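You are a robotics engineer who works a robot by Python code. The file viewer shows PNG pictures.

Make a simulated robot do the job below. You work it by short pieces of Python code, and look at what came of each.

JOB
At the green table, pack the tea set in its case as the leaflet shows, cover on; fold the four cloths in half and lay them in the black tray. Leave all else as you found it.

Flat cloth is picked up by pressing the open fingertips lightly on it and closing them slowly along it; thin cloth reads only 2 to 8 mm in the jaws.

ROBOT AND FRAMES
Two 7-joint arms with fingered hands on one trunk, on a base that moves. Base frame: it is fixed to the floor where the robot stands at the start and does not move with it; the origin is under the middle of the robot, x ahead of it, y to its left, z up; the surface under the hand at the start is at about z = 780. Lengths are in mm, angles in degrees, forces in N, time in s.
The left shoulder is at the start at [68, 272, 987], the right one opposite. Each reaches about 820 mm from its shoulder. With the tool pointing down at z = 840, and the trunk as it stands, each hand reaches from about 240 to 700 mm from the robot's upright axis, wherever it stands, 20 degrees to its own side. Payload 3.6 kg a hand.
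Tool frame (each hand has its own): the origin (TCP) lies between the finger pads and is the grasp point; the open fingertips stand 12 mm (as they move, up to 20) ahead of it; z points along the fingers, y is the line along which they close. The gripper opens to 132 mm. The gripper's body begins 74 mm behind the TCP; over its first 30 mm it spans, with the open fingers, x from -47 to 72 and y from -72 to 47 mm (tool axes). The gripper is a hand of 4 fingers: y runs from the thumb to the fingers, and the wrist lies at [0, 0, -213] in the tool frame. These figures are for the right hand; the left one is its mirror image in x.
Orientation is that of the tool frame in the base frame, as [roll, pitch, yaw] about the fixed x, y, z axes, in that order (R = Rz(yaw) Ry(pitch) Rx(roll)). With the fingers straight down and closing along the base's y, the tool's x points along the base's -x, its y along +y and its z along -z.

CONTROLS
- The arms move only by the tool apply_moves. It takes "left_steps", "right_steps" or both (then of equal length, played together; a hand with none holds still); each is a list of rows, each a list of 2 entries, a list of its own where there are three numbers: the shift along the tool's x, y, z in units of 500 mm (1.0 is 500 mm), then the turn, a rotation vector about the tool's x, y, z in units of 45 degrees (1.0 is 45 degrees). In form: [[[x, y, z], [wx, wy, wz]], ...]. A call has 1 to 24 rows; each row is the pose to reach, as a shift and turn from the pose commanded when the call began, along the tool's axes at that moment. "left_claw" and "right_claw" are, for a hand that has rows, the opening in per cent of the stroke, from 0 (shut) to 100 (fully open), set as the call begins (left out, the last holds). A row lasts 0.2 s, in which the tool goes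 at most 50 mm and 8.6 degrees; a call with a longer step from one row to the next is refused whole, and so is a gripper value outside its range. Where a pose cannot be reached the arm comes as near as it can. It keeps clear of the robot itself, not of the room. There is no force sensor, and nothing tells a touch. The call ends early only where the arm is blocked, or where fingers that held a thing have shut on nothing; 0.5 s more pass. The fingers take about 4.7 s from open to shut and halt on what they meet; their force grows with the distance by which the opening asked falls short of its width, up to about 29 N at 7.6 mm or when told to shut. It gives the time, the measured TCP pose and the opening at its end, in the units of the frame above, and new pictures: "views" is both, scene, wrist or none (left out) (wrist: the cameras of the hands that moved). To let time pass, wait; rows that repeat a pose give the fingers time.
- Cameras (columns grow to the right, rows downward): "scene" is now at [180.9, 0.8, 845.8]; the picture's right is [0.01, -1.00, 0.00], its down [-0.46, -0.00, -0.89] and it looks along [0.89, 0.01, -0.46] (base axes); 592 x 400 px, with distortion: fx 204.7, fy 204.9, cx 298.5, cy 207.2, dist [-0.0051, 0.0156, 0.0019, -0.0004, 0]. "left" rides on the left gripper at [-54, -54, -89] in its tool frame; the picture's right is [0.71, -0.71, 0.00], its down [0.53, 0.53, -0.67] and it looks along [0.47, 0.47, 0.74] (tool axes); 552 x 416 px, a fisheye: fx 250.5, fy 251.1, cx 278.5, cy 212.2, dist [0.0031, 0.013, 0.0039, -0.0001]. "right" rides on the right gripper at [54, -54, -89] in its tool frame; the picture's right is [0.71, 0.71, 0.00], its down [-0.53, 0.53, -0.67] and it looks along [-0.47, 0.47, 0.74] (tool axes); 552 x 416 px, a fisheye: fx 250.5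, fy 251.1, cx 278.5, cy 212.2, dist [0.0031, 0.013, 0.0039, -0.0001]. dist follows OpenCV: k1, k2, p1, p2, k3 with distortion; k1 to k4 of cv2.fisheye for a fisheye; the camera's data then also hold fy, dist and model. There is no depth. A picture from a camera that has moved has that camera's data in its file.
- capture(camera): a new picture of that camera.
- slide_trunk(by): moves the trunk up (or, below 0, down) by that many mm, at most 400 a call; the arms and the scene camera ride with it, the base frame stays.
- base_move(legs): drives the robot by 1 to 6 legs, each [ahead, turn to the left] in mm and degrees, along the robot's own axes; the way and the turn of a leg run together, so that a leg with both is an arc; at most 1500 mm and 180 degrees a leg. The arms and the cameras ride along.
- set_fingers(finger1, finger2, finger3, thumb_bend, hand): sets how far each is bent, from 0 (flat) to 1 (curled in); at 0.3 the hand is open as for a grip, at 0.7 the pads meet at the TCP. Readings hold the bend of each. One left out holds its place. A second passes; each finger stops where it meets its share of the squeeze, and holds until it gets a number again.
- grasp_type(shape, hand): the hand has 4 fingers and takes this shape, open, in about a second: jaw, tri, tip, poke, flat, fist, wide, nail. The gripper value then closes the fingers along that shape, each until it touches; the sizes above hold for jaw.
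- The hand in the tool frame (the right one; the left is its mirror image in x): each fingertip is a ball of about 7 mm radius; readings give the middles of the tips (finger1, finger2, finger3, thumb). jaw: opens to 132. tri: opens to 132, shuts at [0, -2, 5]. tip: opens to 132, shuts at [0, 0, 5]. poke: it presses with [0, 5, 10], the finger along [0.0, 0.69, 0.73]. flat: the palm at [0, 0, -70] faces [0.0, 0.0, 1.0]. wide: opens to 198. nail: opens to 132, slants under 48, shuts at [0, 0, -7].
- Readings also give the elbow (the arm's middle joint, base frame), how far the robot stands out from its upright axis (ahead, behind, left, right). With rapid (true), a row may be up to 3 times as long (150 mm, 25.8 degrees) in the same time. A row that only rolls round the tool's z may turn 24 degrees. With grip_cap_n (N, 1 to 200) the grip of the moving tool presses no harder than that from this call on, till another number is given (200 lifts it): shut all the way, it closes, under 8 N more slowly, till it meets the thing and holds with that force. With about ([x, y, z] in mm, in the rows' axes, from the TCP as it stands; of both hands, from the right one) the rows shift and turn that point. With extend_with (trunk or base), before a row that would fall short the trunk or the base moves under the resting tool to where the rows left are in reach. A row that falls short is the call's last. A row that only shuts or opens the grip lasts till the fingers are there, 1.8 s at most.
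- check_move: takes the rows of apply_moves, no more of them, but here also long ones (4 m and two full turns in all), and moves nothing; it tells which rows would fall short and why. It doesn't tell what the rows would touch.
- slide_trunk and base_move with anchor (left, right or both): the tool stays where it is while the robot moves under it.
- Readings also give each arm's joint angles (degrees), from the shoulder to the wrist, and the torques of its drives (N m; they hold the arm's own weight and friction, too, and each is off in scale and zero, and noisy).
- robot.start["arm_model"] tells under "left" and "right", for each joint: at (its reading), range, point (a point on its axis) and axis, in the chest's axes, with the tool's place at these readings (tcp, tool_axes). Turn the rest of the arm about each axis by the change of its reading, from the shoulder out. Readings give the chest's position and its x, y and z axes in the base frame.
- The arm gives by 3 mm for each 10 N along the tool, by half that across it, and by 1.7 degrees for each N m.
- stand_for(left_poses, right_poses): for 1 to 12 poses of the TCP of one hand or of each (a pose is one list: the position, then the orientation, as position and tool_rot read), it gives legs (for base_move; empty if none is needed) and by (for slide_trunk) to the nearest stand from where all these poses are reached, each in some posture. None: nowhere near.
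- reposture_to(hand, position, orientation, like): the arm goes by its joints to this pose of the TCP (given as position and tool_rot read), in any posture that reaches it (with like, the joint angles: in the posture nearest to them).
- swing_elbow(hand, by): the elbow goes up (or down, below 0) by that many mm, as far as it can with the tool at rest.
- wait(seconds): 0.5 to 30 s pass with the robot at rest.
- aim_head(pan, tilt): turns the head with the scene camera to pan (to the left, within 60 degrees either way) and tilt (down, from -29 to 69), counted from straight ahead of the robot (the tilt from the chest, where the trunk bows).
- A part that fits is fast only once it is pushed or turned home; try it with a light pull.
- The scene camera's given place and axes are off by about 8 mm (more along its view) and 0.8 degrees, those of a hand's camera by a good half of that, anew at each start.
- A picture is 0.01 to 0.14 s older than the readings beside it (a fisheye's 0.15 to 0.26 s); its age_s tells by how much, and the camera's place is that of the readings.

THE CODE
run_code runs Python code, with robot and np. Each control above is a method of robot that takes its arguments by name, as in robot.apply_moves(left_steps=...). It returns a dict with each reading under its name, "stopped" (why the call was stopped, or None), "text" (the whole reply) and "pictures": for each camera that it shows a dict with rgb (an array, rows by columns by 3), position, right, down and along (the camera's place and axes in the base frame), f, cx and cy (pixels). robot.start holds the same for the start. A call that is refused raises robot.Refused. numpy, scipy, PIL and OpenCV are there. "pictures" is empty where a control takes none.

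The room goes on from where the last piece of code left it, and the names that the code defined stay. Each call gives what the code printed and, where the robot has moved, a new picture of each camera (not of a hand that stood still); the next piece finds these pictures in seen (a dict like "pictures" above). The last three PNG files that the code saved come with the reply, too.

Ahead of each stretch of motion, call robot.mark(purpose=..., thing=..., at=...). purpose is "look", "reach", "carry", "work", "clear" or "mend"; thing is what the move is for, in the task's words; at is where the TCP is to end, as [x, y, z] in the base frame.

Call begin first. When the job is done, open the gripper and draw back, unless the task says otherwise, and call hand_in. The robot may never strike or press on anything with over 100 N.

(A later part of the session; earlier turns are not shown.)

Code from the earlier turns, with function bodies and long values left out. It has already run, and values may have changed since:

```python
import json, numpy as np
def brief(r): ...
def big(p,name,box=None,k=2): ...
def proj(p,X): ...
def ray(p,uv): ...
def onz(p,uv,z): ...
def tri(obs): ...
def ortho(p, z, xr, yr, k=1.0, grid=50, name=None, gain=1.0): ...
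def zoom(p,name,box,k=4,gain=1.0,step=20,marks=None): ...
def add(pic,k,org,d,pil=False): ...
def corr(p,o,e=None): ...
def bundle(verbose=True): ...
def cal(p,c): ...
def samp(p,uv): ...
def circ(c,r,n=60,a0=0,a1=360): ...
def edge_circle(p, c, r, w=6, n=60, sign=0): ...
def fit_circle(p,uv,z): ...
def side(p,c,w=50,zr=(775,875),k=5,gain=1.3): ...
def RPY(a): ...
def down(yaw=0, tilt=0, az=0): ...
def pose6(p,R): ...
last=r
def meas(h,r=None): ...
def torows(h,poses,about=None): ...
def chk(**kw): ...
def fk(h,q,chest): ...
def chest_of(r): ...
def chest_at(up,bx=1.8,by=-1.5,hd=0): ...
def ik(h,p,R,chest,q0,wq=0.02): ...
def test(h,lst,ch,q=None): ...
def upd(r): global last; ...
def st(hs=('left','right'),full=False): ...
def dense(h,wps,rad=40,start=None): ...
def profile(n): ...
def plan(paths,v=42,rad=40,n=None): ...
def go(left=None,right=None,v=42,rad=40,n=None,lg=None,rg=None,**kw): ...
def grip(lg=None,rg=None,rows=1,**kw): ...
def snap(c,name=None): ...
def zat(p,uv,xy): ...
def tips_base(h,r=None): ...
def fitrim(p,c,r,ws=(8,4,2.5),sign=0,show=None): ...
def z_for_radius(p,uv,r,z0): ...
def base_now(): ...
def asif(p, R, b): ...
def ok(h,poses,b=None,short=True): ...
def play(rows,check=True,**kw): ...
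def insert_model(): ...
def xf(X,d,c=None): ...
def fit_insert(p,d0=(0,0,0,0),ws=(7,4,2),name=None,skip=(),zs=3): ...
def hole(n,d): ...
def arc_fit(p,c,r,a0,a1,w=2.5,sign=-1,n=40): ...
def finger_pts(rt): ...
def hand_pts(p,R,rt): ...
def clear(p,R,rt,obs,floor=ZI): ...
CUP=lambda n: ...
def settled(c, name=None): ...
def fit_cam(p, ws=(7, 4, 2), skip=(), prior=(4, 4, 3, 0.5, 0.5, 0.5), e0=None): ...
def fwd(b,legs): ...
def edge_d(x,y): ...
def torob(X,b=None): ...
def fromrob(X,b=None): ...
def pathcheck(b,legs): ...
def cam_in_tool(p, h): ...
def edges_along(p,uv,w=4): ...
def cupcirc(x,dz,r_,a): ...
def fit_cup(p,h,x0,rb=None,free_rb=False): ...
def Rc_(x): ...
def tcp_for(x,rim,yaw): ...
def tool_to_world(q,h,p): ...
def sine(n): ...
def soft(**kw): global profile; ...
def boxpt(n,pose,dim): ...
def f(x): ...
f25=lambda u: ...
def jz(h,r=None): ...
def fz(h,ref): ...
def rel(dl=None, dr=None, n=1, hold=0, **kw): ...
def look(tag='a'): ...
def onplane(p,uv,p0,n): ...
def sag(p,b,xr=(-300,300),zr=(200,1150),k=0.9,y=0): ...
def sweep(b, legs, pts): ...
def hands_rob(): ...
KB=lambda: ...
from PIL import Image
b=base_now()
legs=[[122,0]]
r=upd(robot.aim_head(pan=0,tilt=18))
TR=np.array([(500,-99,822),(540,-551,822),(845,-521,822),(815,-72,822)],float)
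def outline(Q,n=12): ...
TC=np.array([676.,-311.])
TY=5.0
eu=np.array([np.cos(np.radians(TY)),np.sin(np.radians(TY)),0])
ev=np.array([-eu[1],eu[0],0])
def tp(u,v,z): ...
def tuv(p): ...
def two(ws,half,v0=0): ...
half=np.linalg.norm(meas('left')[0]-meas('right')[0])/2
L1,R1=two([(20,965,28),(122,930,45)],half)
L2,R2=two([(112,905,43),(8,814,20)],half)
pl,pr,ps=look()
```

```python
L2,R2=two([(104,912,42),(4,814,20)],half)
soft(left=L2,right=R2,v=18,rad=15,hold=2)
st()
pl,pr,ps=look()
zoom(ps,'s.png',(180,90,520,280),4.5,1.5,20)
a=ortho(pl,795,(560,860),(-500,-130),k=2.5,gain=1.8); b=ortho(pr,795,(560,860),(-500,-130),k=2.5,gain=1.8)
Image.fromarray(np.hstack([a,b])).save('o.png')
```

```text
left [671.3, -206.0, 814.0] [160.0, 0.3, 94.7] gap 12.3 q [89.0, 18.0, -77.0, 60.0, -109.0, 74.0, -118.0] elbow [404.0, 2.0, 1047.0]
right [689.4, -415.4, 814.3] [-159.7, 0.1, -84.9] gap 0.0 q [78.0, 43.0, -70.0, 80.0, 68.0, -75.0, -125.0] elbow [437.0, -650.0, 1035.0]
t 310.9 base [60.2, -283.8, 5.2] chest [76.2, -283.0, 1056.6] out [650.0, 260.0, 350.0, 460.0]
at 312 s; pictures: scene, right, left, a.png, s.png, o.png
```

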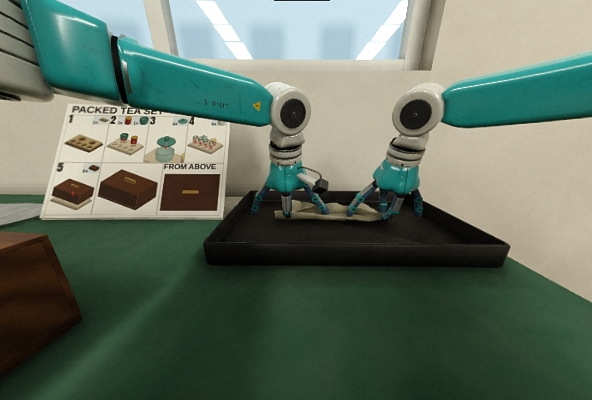

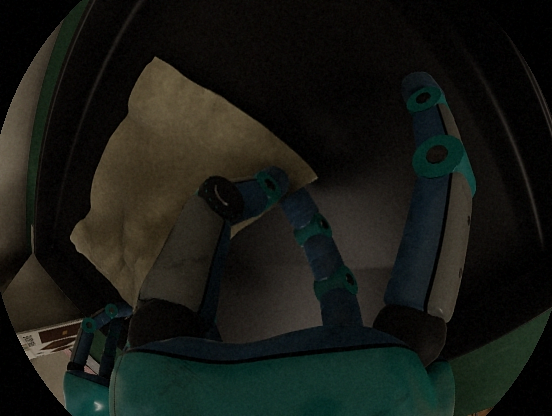

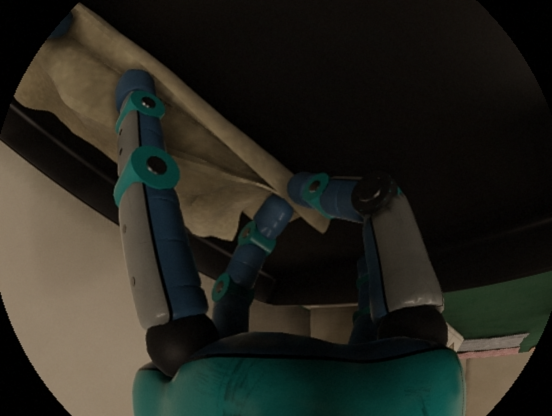

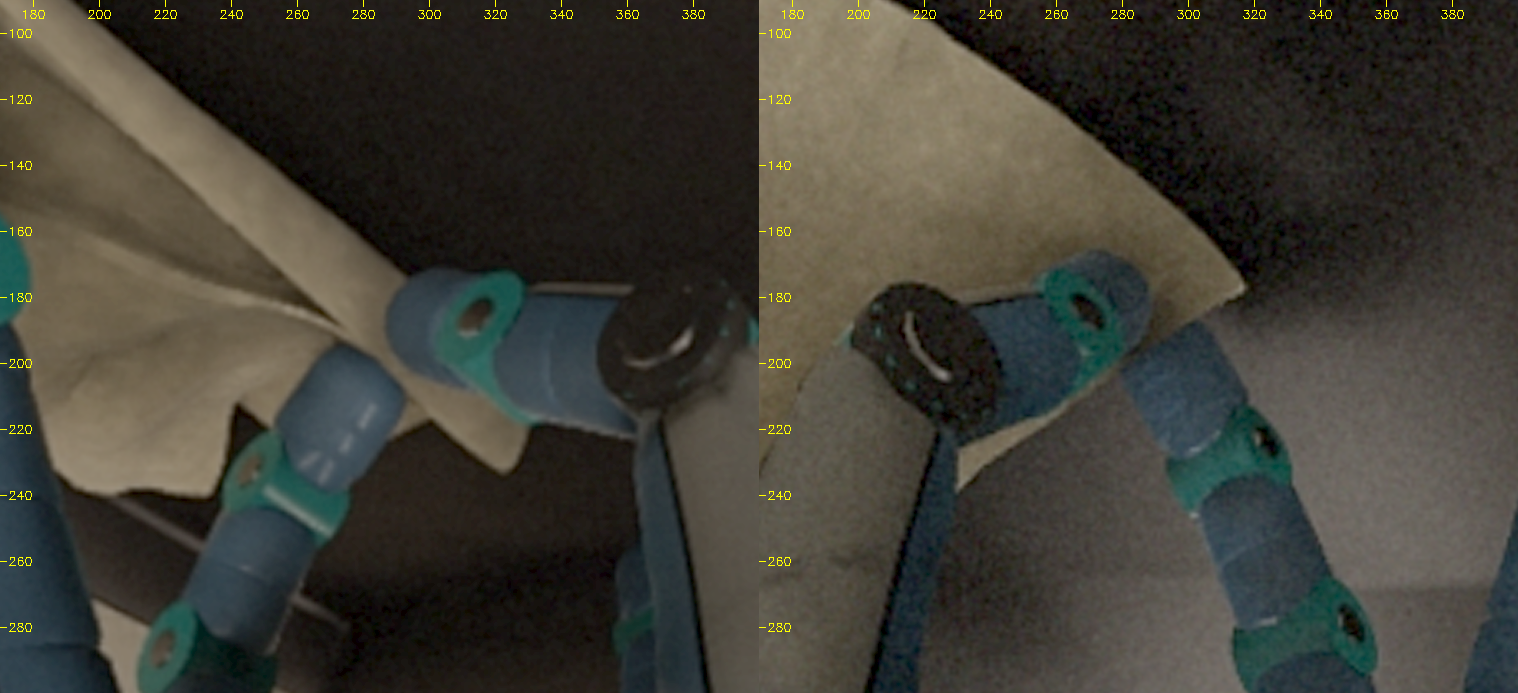

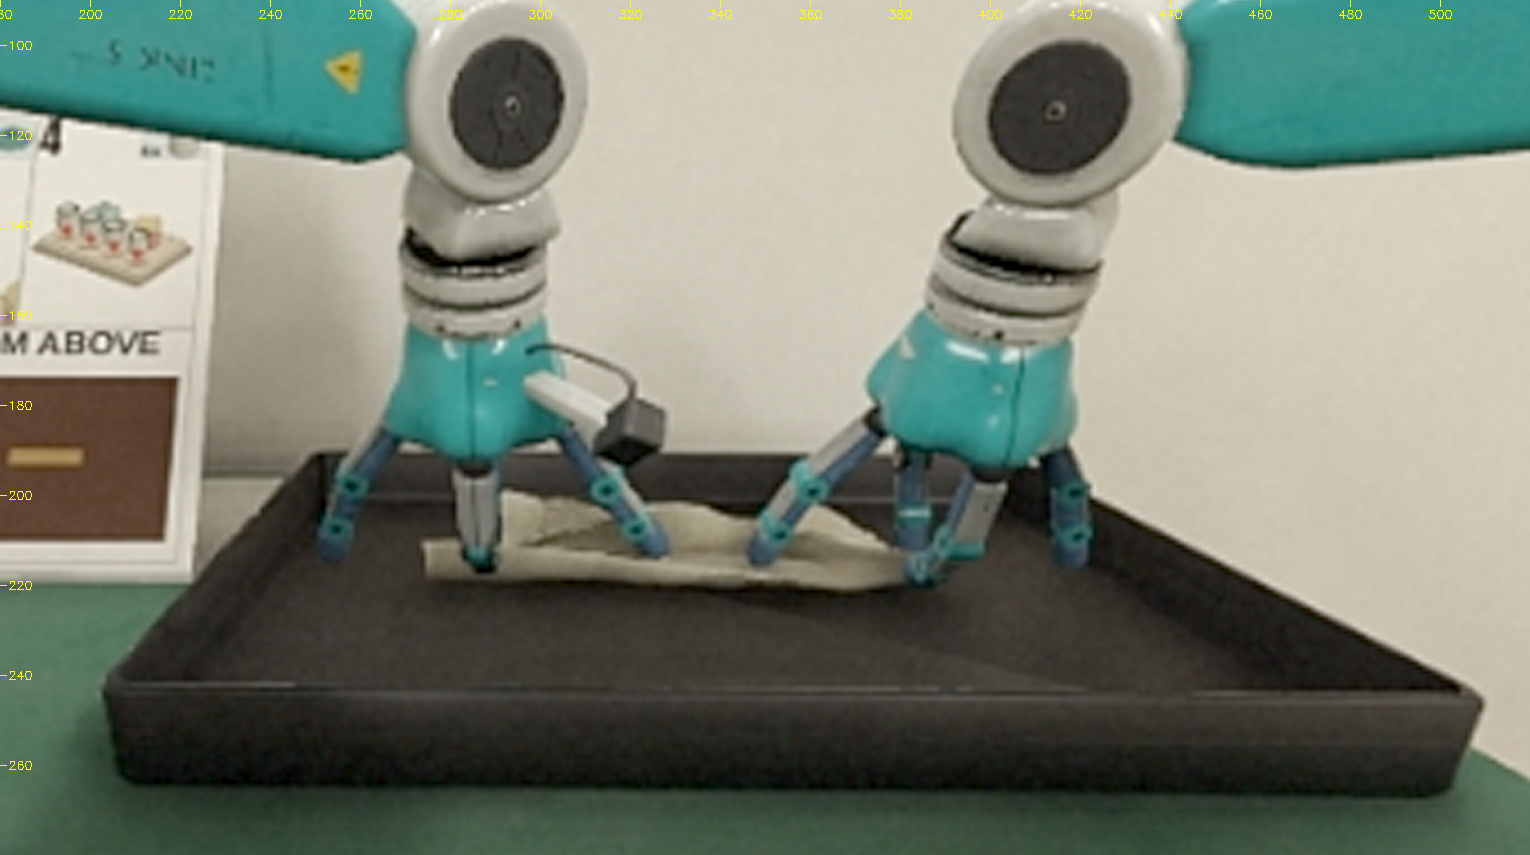

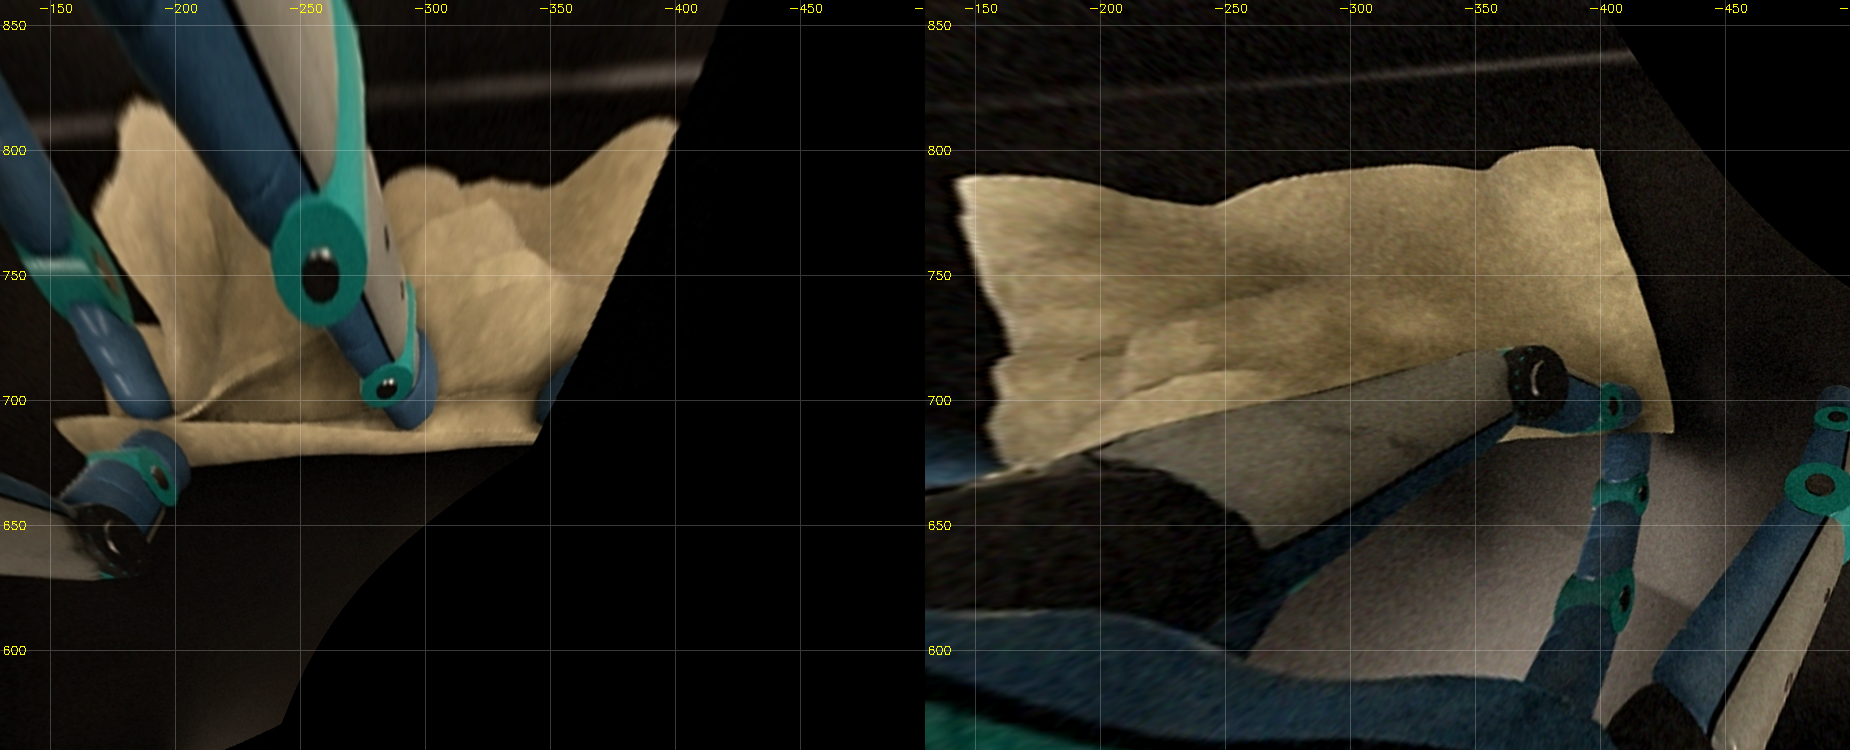

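```python
robot.mark(purpose='clear',thing='cream cloth',at=tp(-10,0,930).round().tolist())
grip(34,34,grip_cap_n=30)
L3,R3=two([(0,850,20),(-8,925,20)],half)
go(left=L3,right=R3,v=24,lg=78,rg=78,hold=2)
st()
pl,pr,ps=look()
zoom(ps,'s.png',(180,90,520,280),4.5,1.5,20)
a=ortho(pl,798,(620,860),(-470,-130),k=2.7,gain=1.8); b=ortho(pr,798,(620,860),(-470,-130),k=2.7,gain=1.8)
Image.fromarray(np.hstack([a,b])).save('o.png')
```

```text
left [658.5, -206.9, 924.8] [160.2, -0.2, 95.2] gap 77.5 q [99.0, 23.0, -73.0, 65.0, -103.0, 84.0, -118.0] elbow [403.0, 10.0, 1109.0]
right [677.5, -415.8, 925.0] [-160.3, 0.2, -85.3] gap 77.3 q [87.0, 47.0, -64.0, 84.0, 76.0, -86.0, -125.0] elbow [437.0, -655.0, 1090.0]
t 315.1 base [60.2, -283.8, 5.2] chest [76.2, -282.9, 1056.6] out [660.0, 260.0, 350.0, 470.0]
at 315 s; pictures: scene, right, left, a.png, s.png, o.png
```

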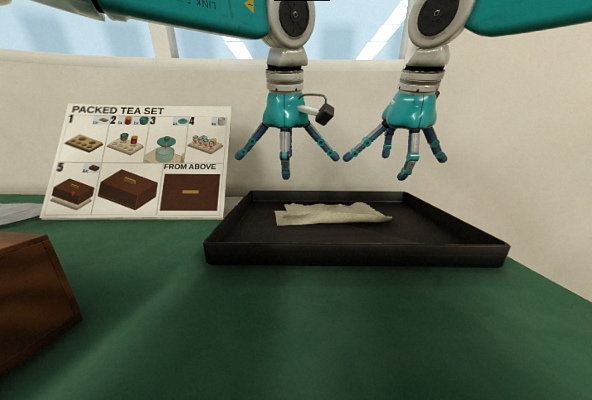

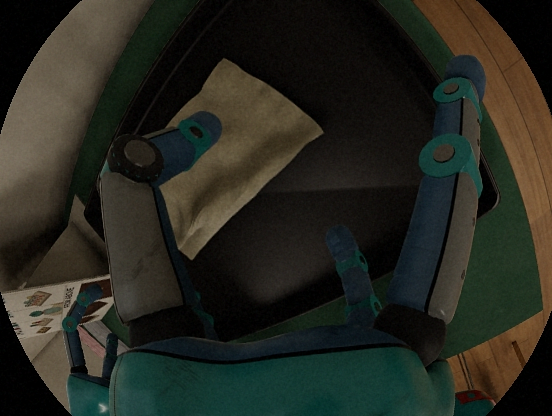

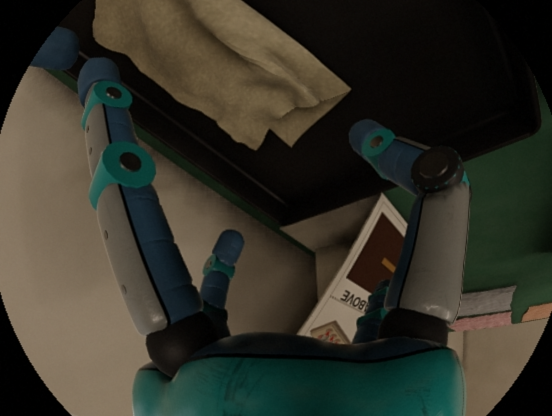

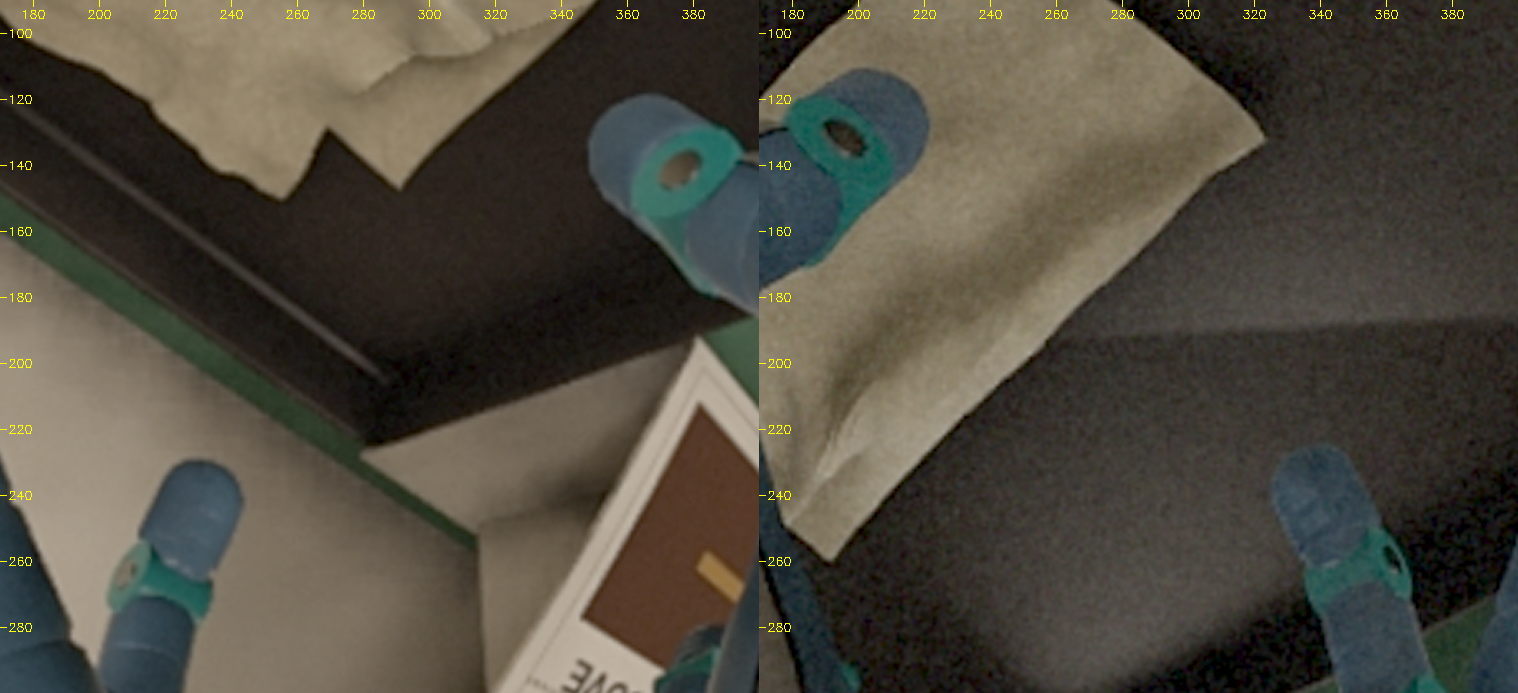

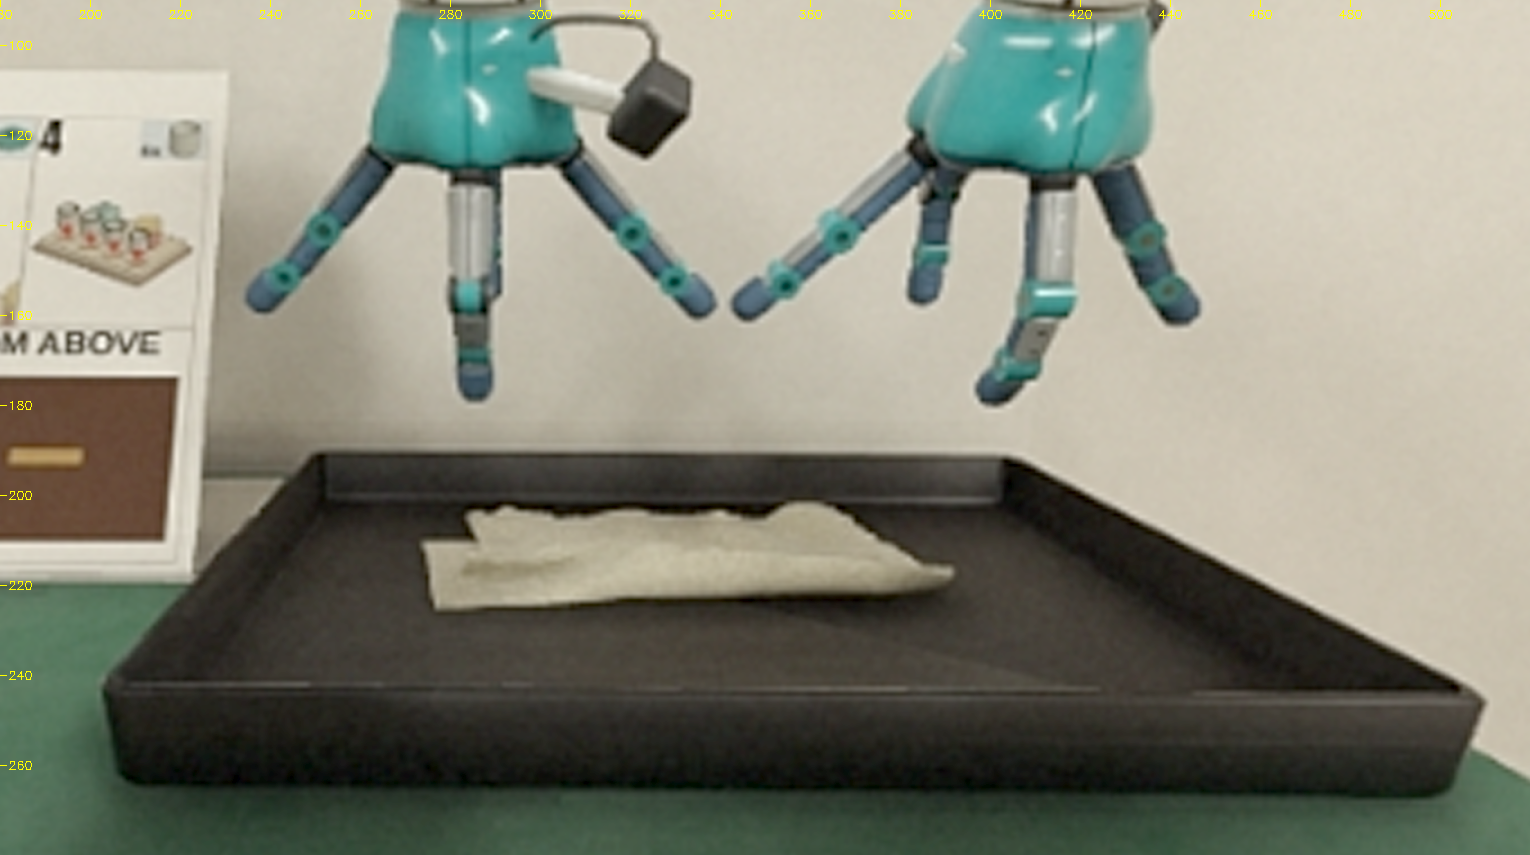

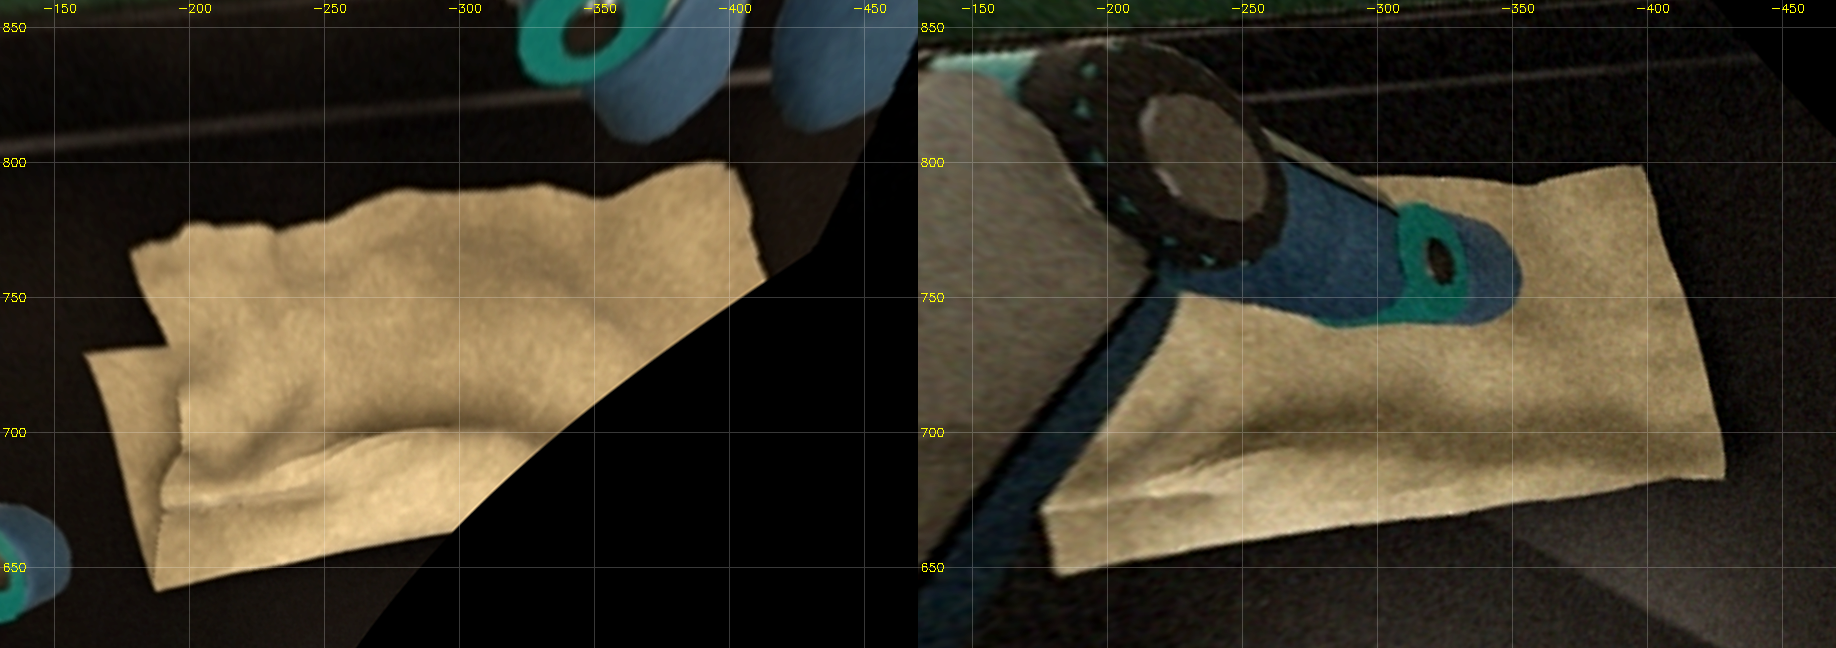

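```python
a=zoom(pl,None,(220,30,370,160),7,1.6,10); b=zoom(pr,None,(150,170,260,270),9.1,1.9,10)
Image.fromarray(np.hstack([a,b[:a.shape[0]]])).save('z.png')
zoom(ps,'s.png',(265,190,335,232),20,1.3,5)
```

```text
at 315 s; pictures: s.png
```

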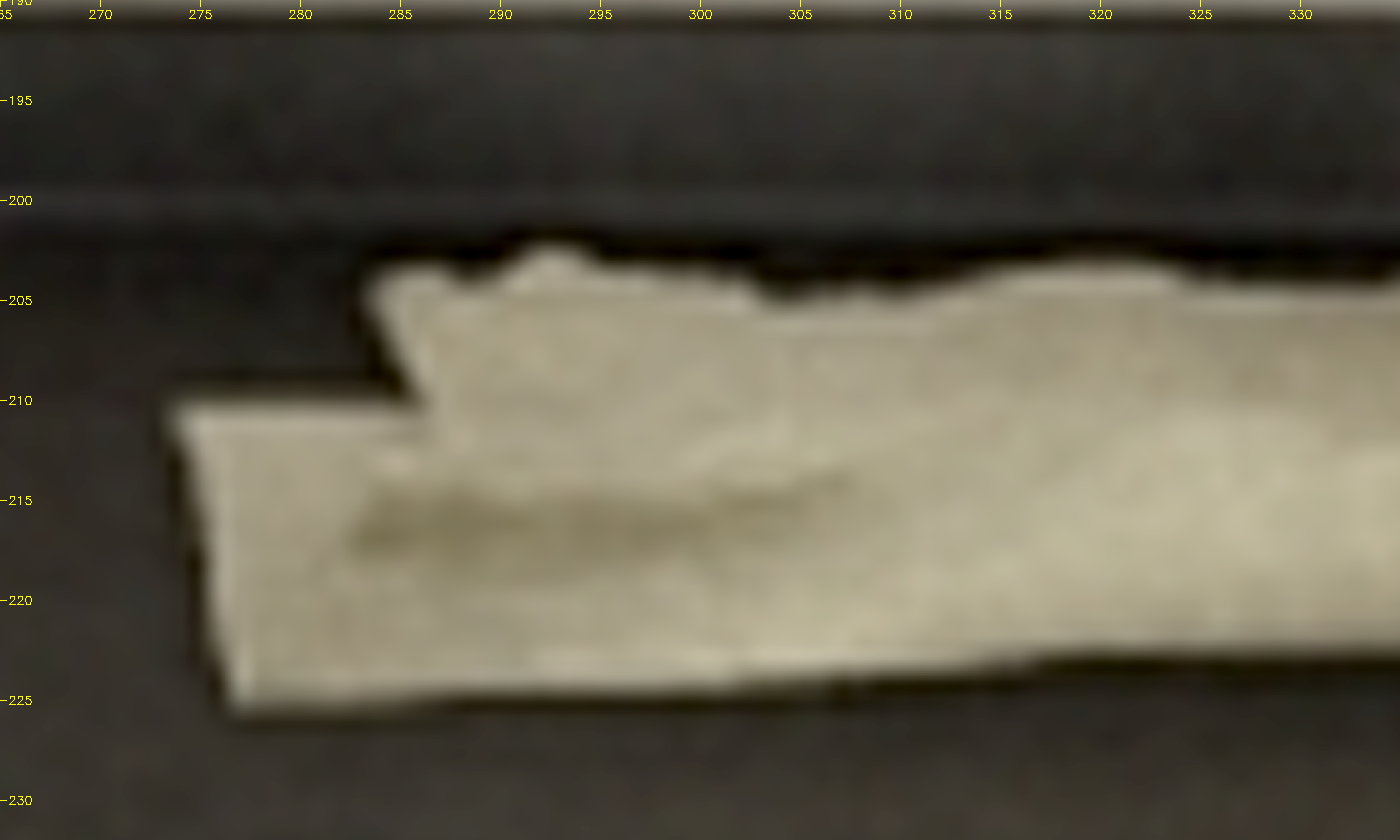

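View z.png

```text
The path z.png is not an absolute path, it should start with `/`. Maybe you meant /z.png?
```

```python
a=zoom(pl,None,(220,30,370,160),7,1.6,10); b=zoom(pr,None,(150,170,260,270),9.1,1.9,10)
Image.fromarray(np.hstack([a,b[:a.shape[0]]])).save('z2.png')
for nm,u,s in [('Cb',(291,147.5),(273.3,210.3)),('Ct',(256,150.5),(283.2,204)),('fold',(351.5,90),(276.7,225.3))]:
    print(nm,tri([(pl,u),(ps,s)]))
print(tri([(pl,(351.5,90)),(pr,(191.5,259.5))]))
```

```text
Cb (array([ 735.78609178, -155.53227006,  789.09475918]), [array([0.1, 0.1]), array([0., 0.])])
Ct (array([ 767.78850942, -176.56956664,  796.75240074]), [array([0.1, 0.2]), array([0.1, 0. ])])
fold (array([ 644.1461334 , -182.30362771,  788.43236702]), [array([-0.2, -0.3]), array([-0.1, -0. ])])
(array([ 644.80749865, -183.11140283,  795.9290676 ]), [array([-1.4,  3.3]), array([2.1, 0.3])])
at 315 s; pictures: none, as the robot has not moved
```

```python
Image.fromarray(a).save('z3.png'); Image.fromarray(b).save('z4.png')
```

```text
at 315 s; pictures: z3.png, z4.png
```

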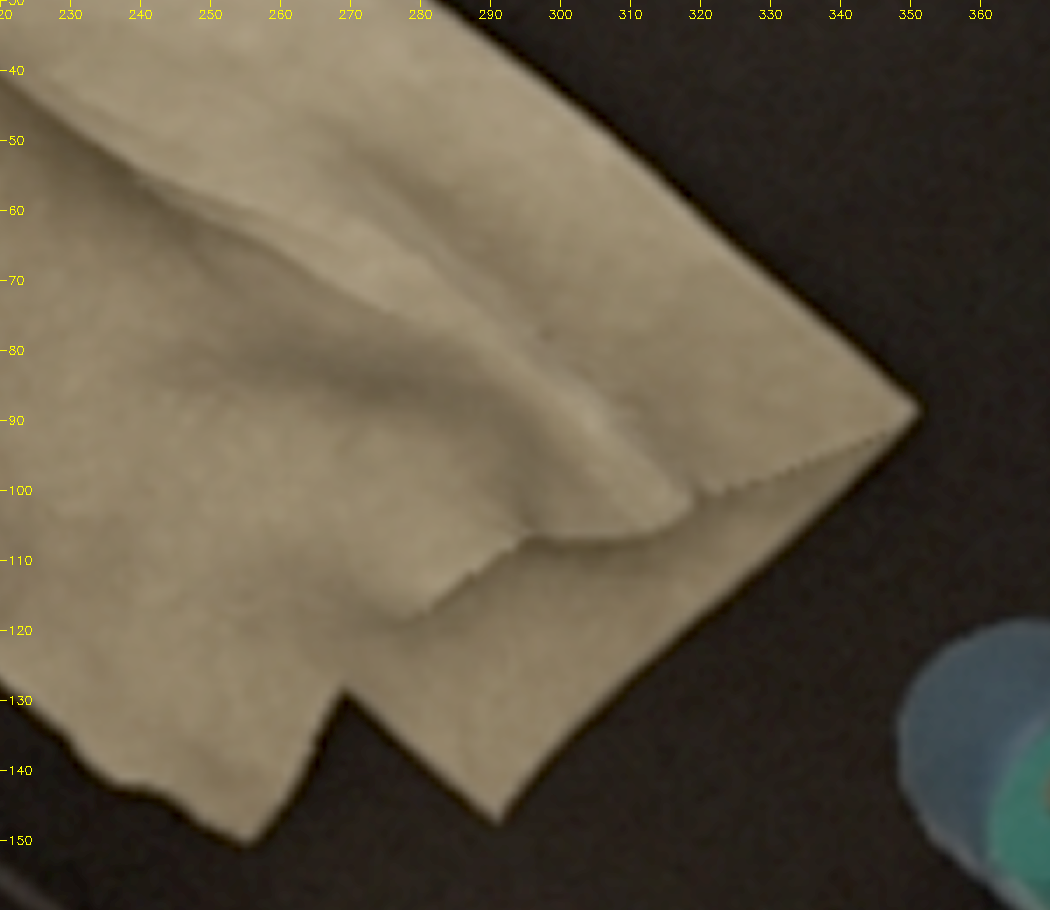

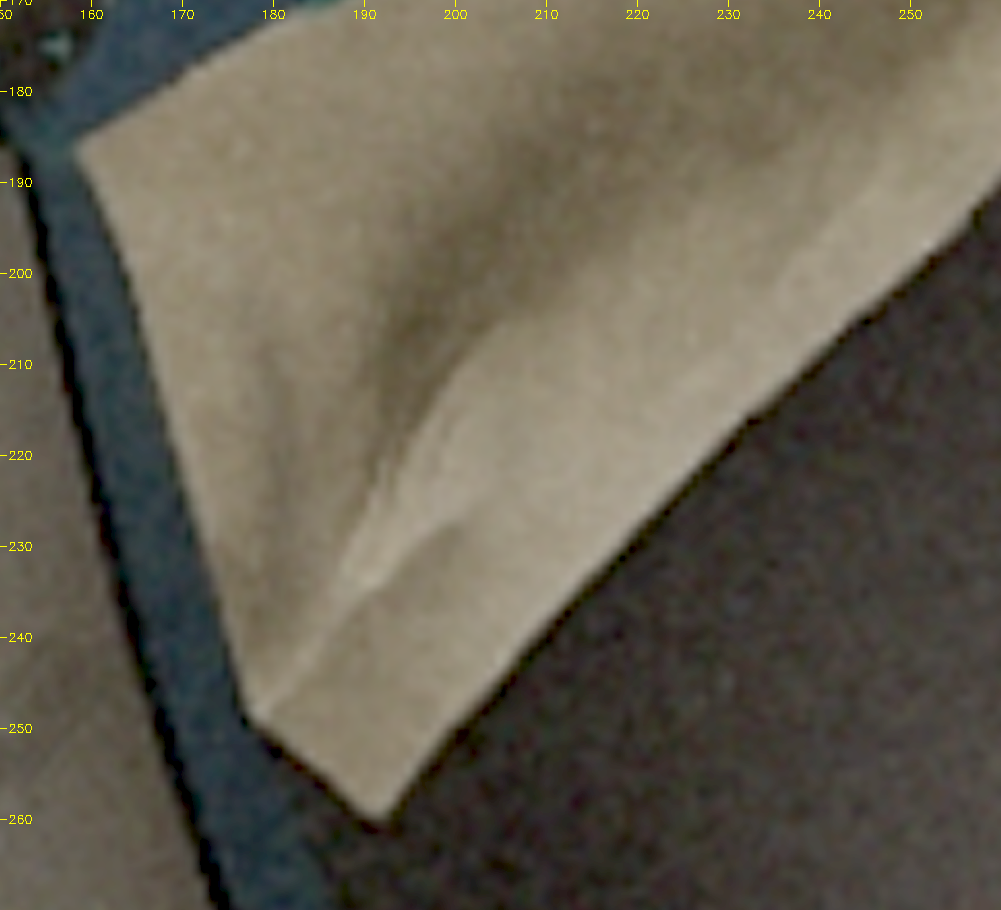

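```python
for t in (0,3,5,8):
    print(t,ok('left',[((671,-208,840),down(-80,t+6,-15)),((671,-208,801),down(-80,t,-15))]))
```

```text
0 left hand would fall short: row 2 (row 2: the arm is stretched; short by 18.0 mm and 3.0 degrees; the last pose is in reach with the trunk moved by -100.0 mm; with extend_with the robot looks for a place from which the rows are in reach)
3 every row is in reach
5 every row is in reach
8 every row is in reach
at 315 s; pictures: scene
```

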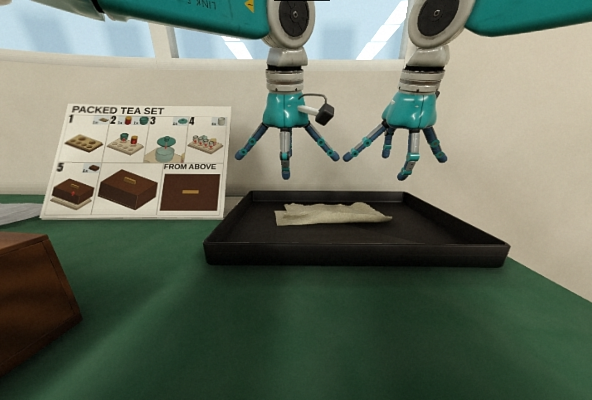

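```python
Rf=down(-80,4,-15)
robot.mark(purpose='mend',thing='cream cloth',at=[671,-208,803])
go(left=[((668,-206,850),down(-82,9,-10)),((671,-208,812),Rf)],v=18,lg=30,grip_cap_n=7,hold=1)
ref=dict(last); st(['left'],True)
rel(dl=(0,0,-7),n=2); print(meas('left')[0],fz('left',ref))
pl,pr,ps=look()
a=ortho(pl,798,(590,800),(-330,-120),k=4,gain=1.8); b=ortho(pr,798,(590,800),(-330,-120),k=4,gain=1.8)
Image.fromarray(np.hstack([a,b])).save('o.png')
```

```text
left [671.8, -208.0, 811.9] [176.3, 1.7, 99.9] gap 30.5 q [93.0, 3.0, -72.0, 22.0, -95.0, 82.0, -139.0] elbow [394.0, -83.0, 1049.0]
   tips [[-93.5, -0.2, -7.4], [-0.3, 23.0, 5.4], [91.9, 0.0, -6.4], [-0.2, -22.5, 5.1]] bend [0.08, 0.61, 0.09, 0.61] tau [16.8, 4.76, 2.2, 0.72, -0.02, -0.07, 0.1]
t 317.3 base [60.2, -283.8, 5.2] chest [76.2, -282.8, 1056.6] out [670.0, 260.0, 360.0, 470.0]
[ 671.6 -208.8  805. ] -0.3
at 318 s; pictures: scene, left, a.png, o.png
```

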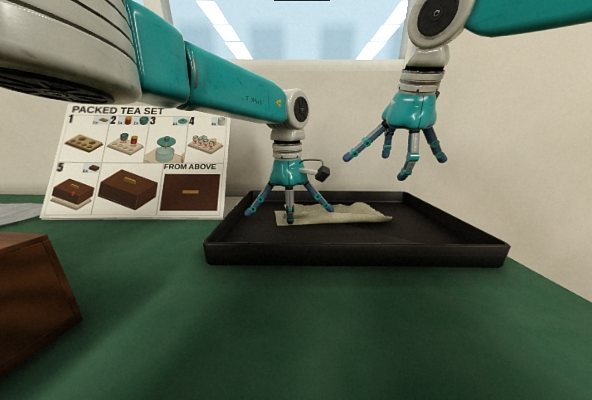

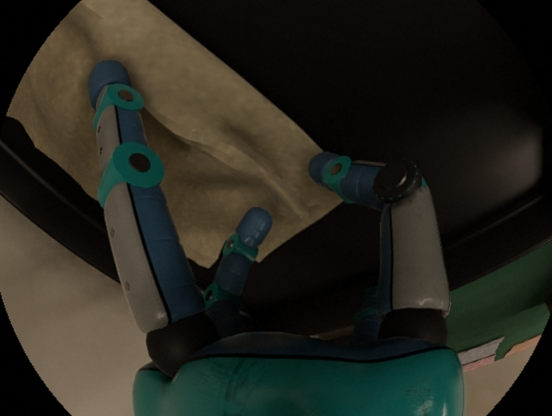

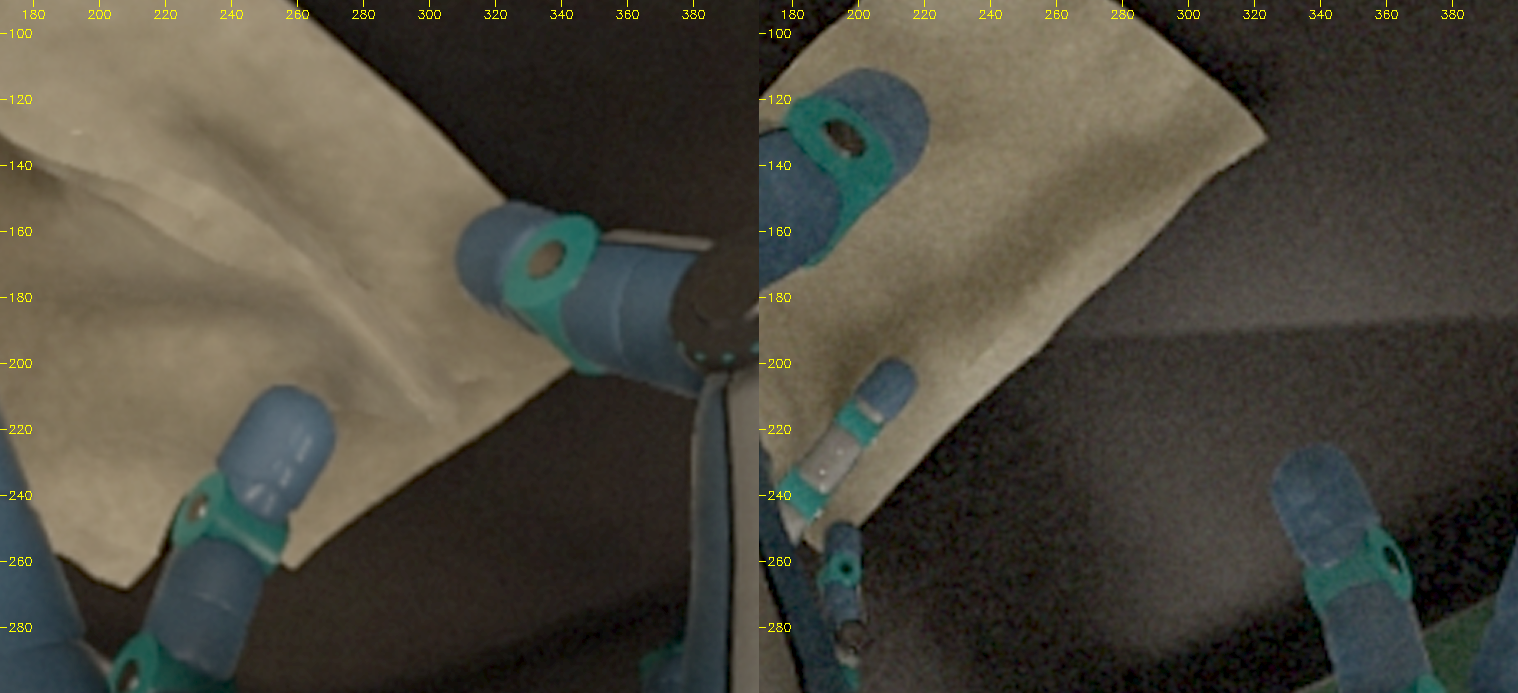

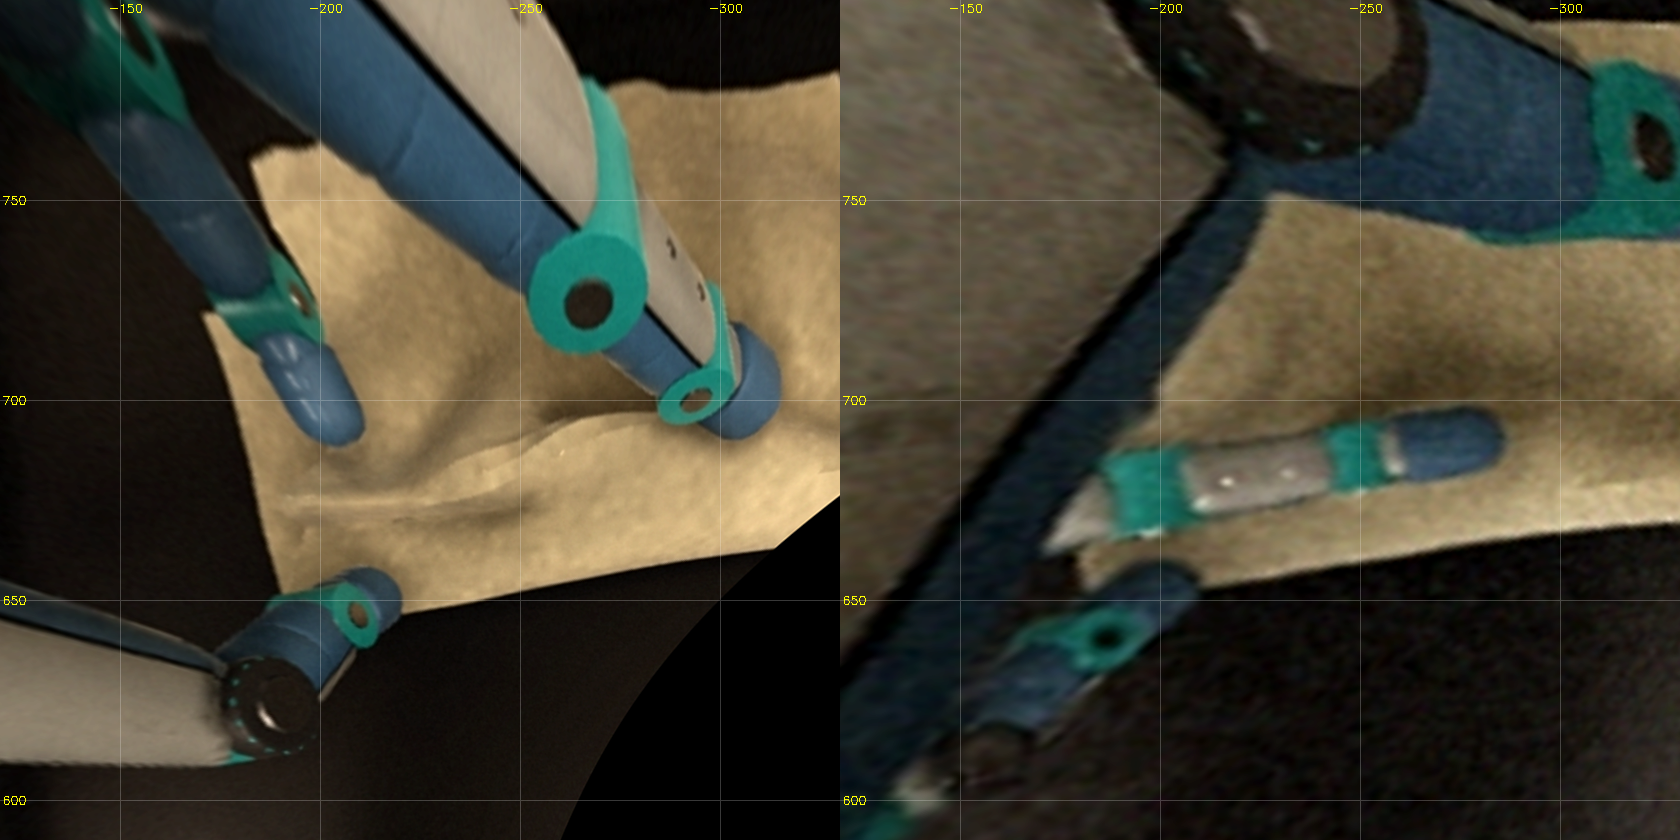

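```python
rel(dl=(2,-5,-4),n=1); print(meas('left')[0],fz('left',ref))
if fz('left',ref)<1.2:
    rel(dl=(0,0,-2),n=1); print(meas('left')[0],fz('left',ref))
st(['left'],True)
pl=snap('left'); zoom(pl,'a.png',(170,90,400,300),4,1.7)
```

```text
[ 672.2 -213.3  802.7] 3.3
left [672.2, -213.3, 802.7] [176.0, 1.7, 99.8] gap 30.9 q [95.0, -1.0, -81.0, 13.0, -85.0, 79.0, -143.0] elbow [387.0, -107.0, 1046.0]
   tips [[-93.5, -0.2, -7.4], [-0.3, 23.0, 5.4], [91.9, 0.0, -6.4], [-0.3, -20.3, 5.3]] bend [0.08, 0.61, 0.09, 0.61] tau [14.87, 4.49, 1.25, -0.36, -0.04, -0.24, 0.09]
t 318.7 base [60.2, -283.8, 5.2] chest [75.6, -283.0, 1057.2] out [670.0, 260.0, 360.0, 470.0]
at 319 s; pictures: scene, left, a.png
```

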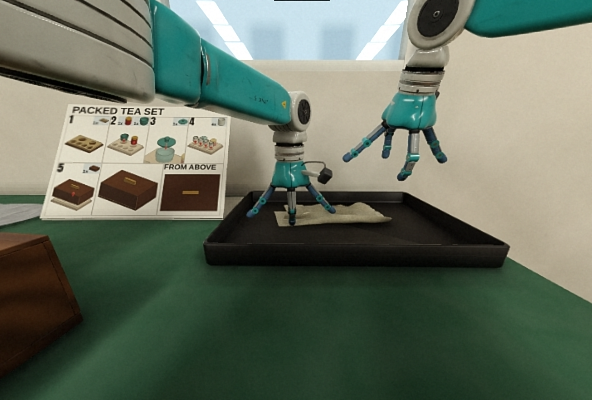

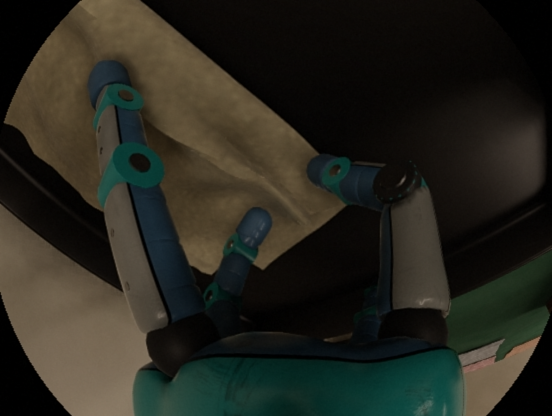

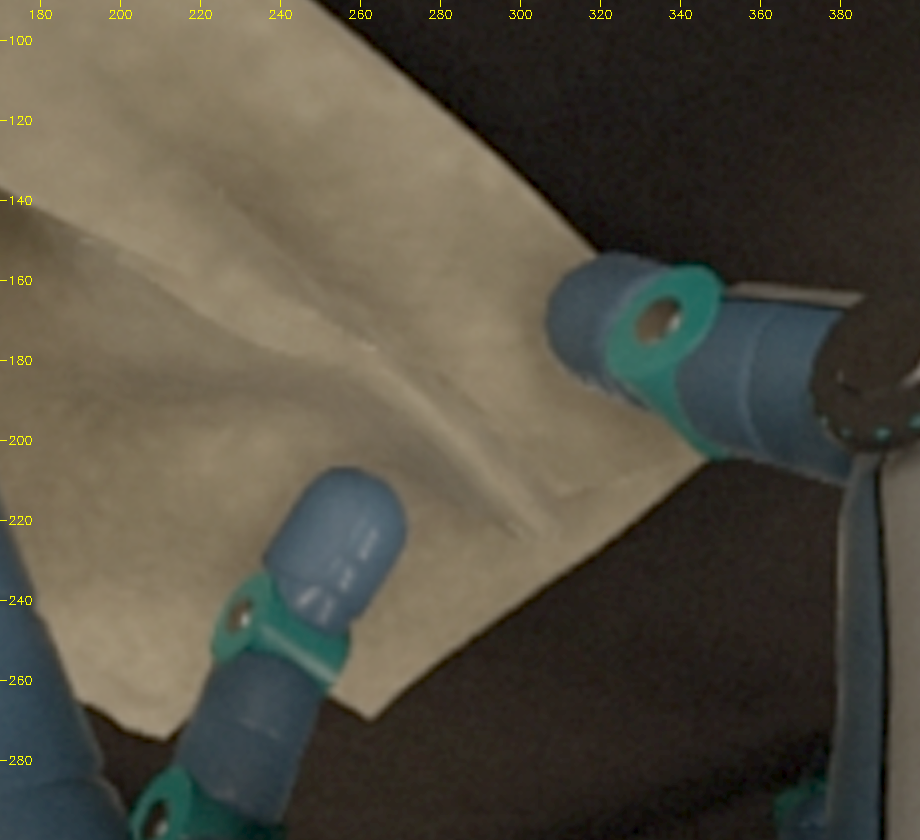

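```python
rel(dl=(0,0,0.5),n=1,hold=4,left_claw=0,grip_cap_n=7); st(['left'],True); print(fz('left',ref),last['stopped'])
p1=snap('left')
rel(dl=(-6,1,12),n=3,hold=1); st(['left'],True); print(last['stopped'])
p2=snap('left')
Image.fromarray(np.hstack([zoom(g,None,(170,90,400,300),3.6,1.7) for g in (p1,p2)])).save('a.png')
ps=snap('scene'); zoom(ps,'s.png',(240,170,400,240),10,1.3,10)
```

```text
left [672.1, -212.8, 803.9] [176.0, 1.7, 99.8] gap 0.0 q [95.0, -0.0, -81.0, 14.0, -85.0, 79.0, -143.0] elbow [388.0, -103.0, 1047.0]
   tips [[-78.1, -0.3, 1.8], [0.0, 7.9, 7.8], [78.3, -0.6, 2.9], [-0.4, -5.9, 7.6]] bend [0.25, 0.68, 0.25, 0.7] tau [13.92, 3.91, 1.43, -0.36, 0.03, 0.03, 0.05]
t 321.6 base [60.2, -283.8, 5.2] chest [75.6, -283.2, 1057.1] out [660.0, 260.0, 360.0, 470.0]
5.1 None
left [667.1, -212.6, 813.4] [176.0, 1.7, 99.8] gap 0.0 q [95.0, 6.0, -82.0, 28.0, -86.0, 80.0, -135.0] elbow [398.0, -70.0, 1057.0]
   tips [[-77.4, -0.2, 4.1], [0.1, 8.6, 8.1], [75.7, -0.5, 3.9], [-0.4, -5.9, 7.6]] bend [0.26, 0.68, 0.28, 0.7] tau [17.29, 4.81, 2.97, -0.63, 0.06, -0.01, 0.05]
t 322.9 base [60.2, -283.8, 5.2] chest [76.1, -283.1, 1057.1] out [660.0, 260.0, 350.0, 470.0]
None
at 323 s; pictures: scene, left, a.png, s.png
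```

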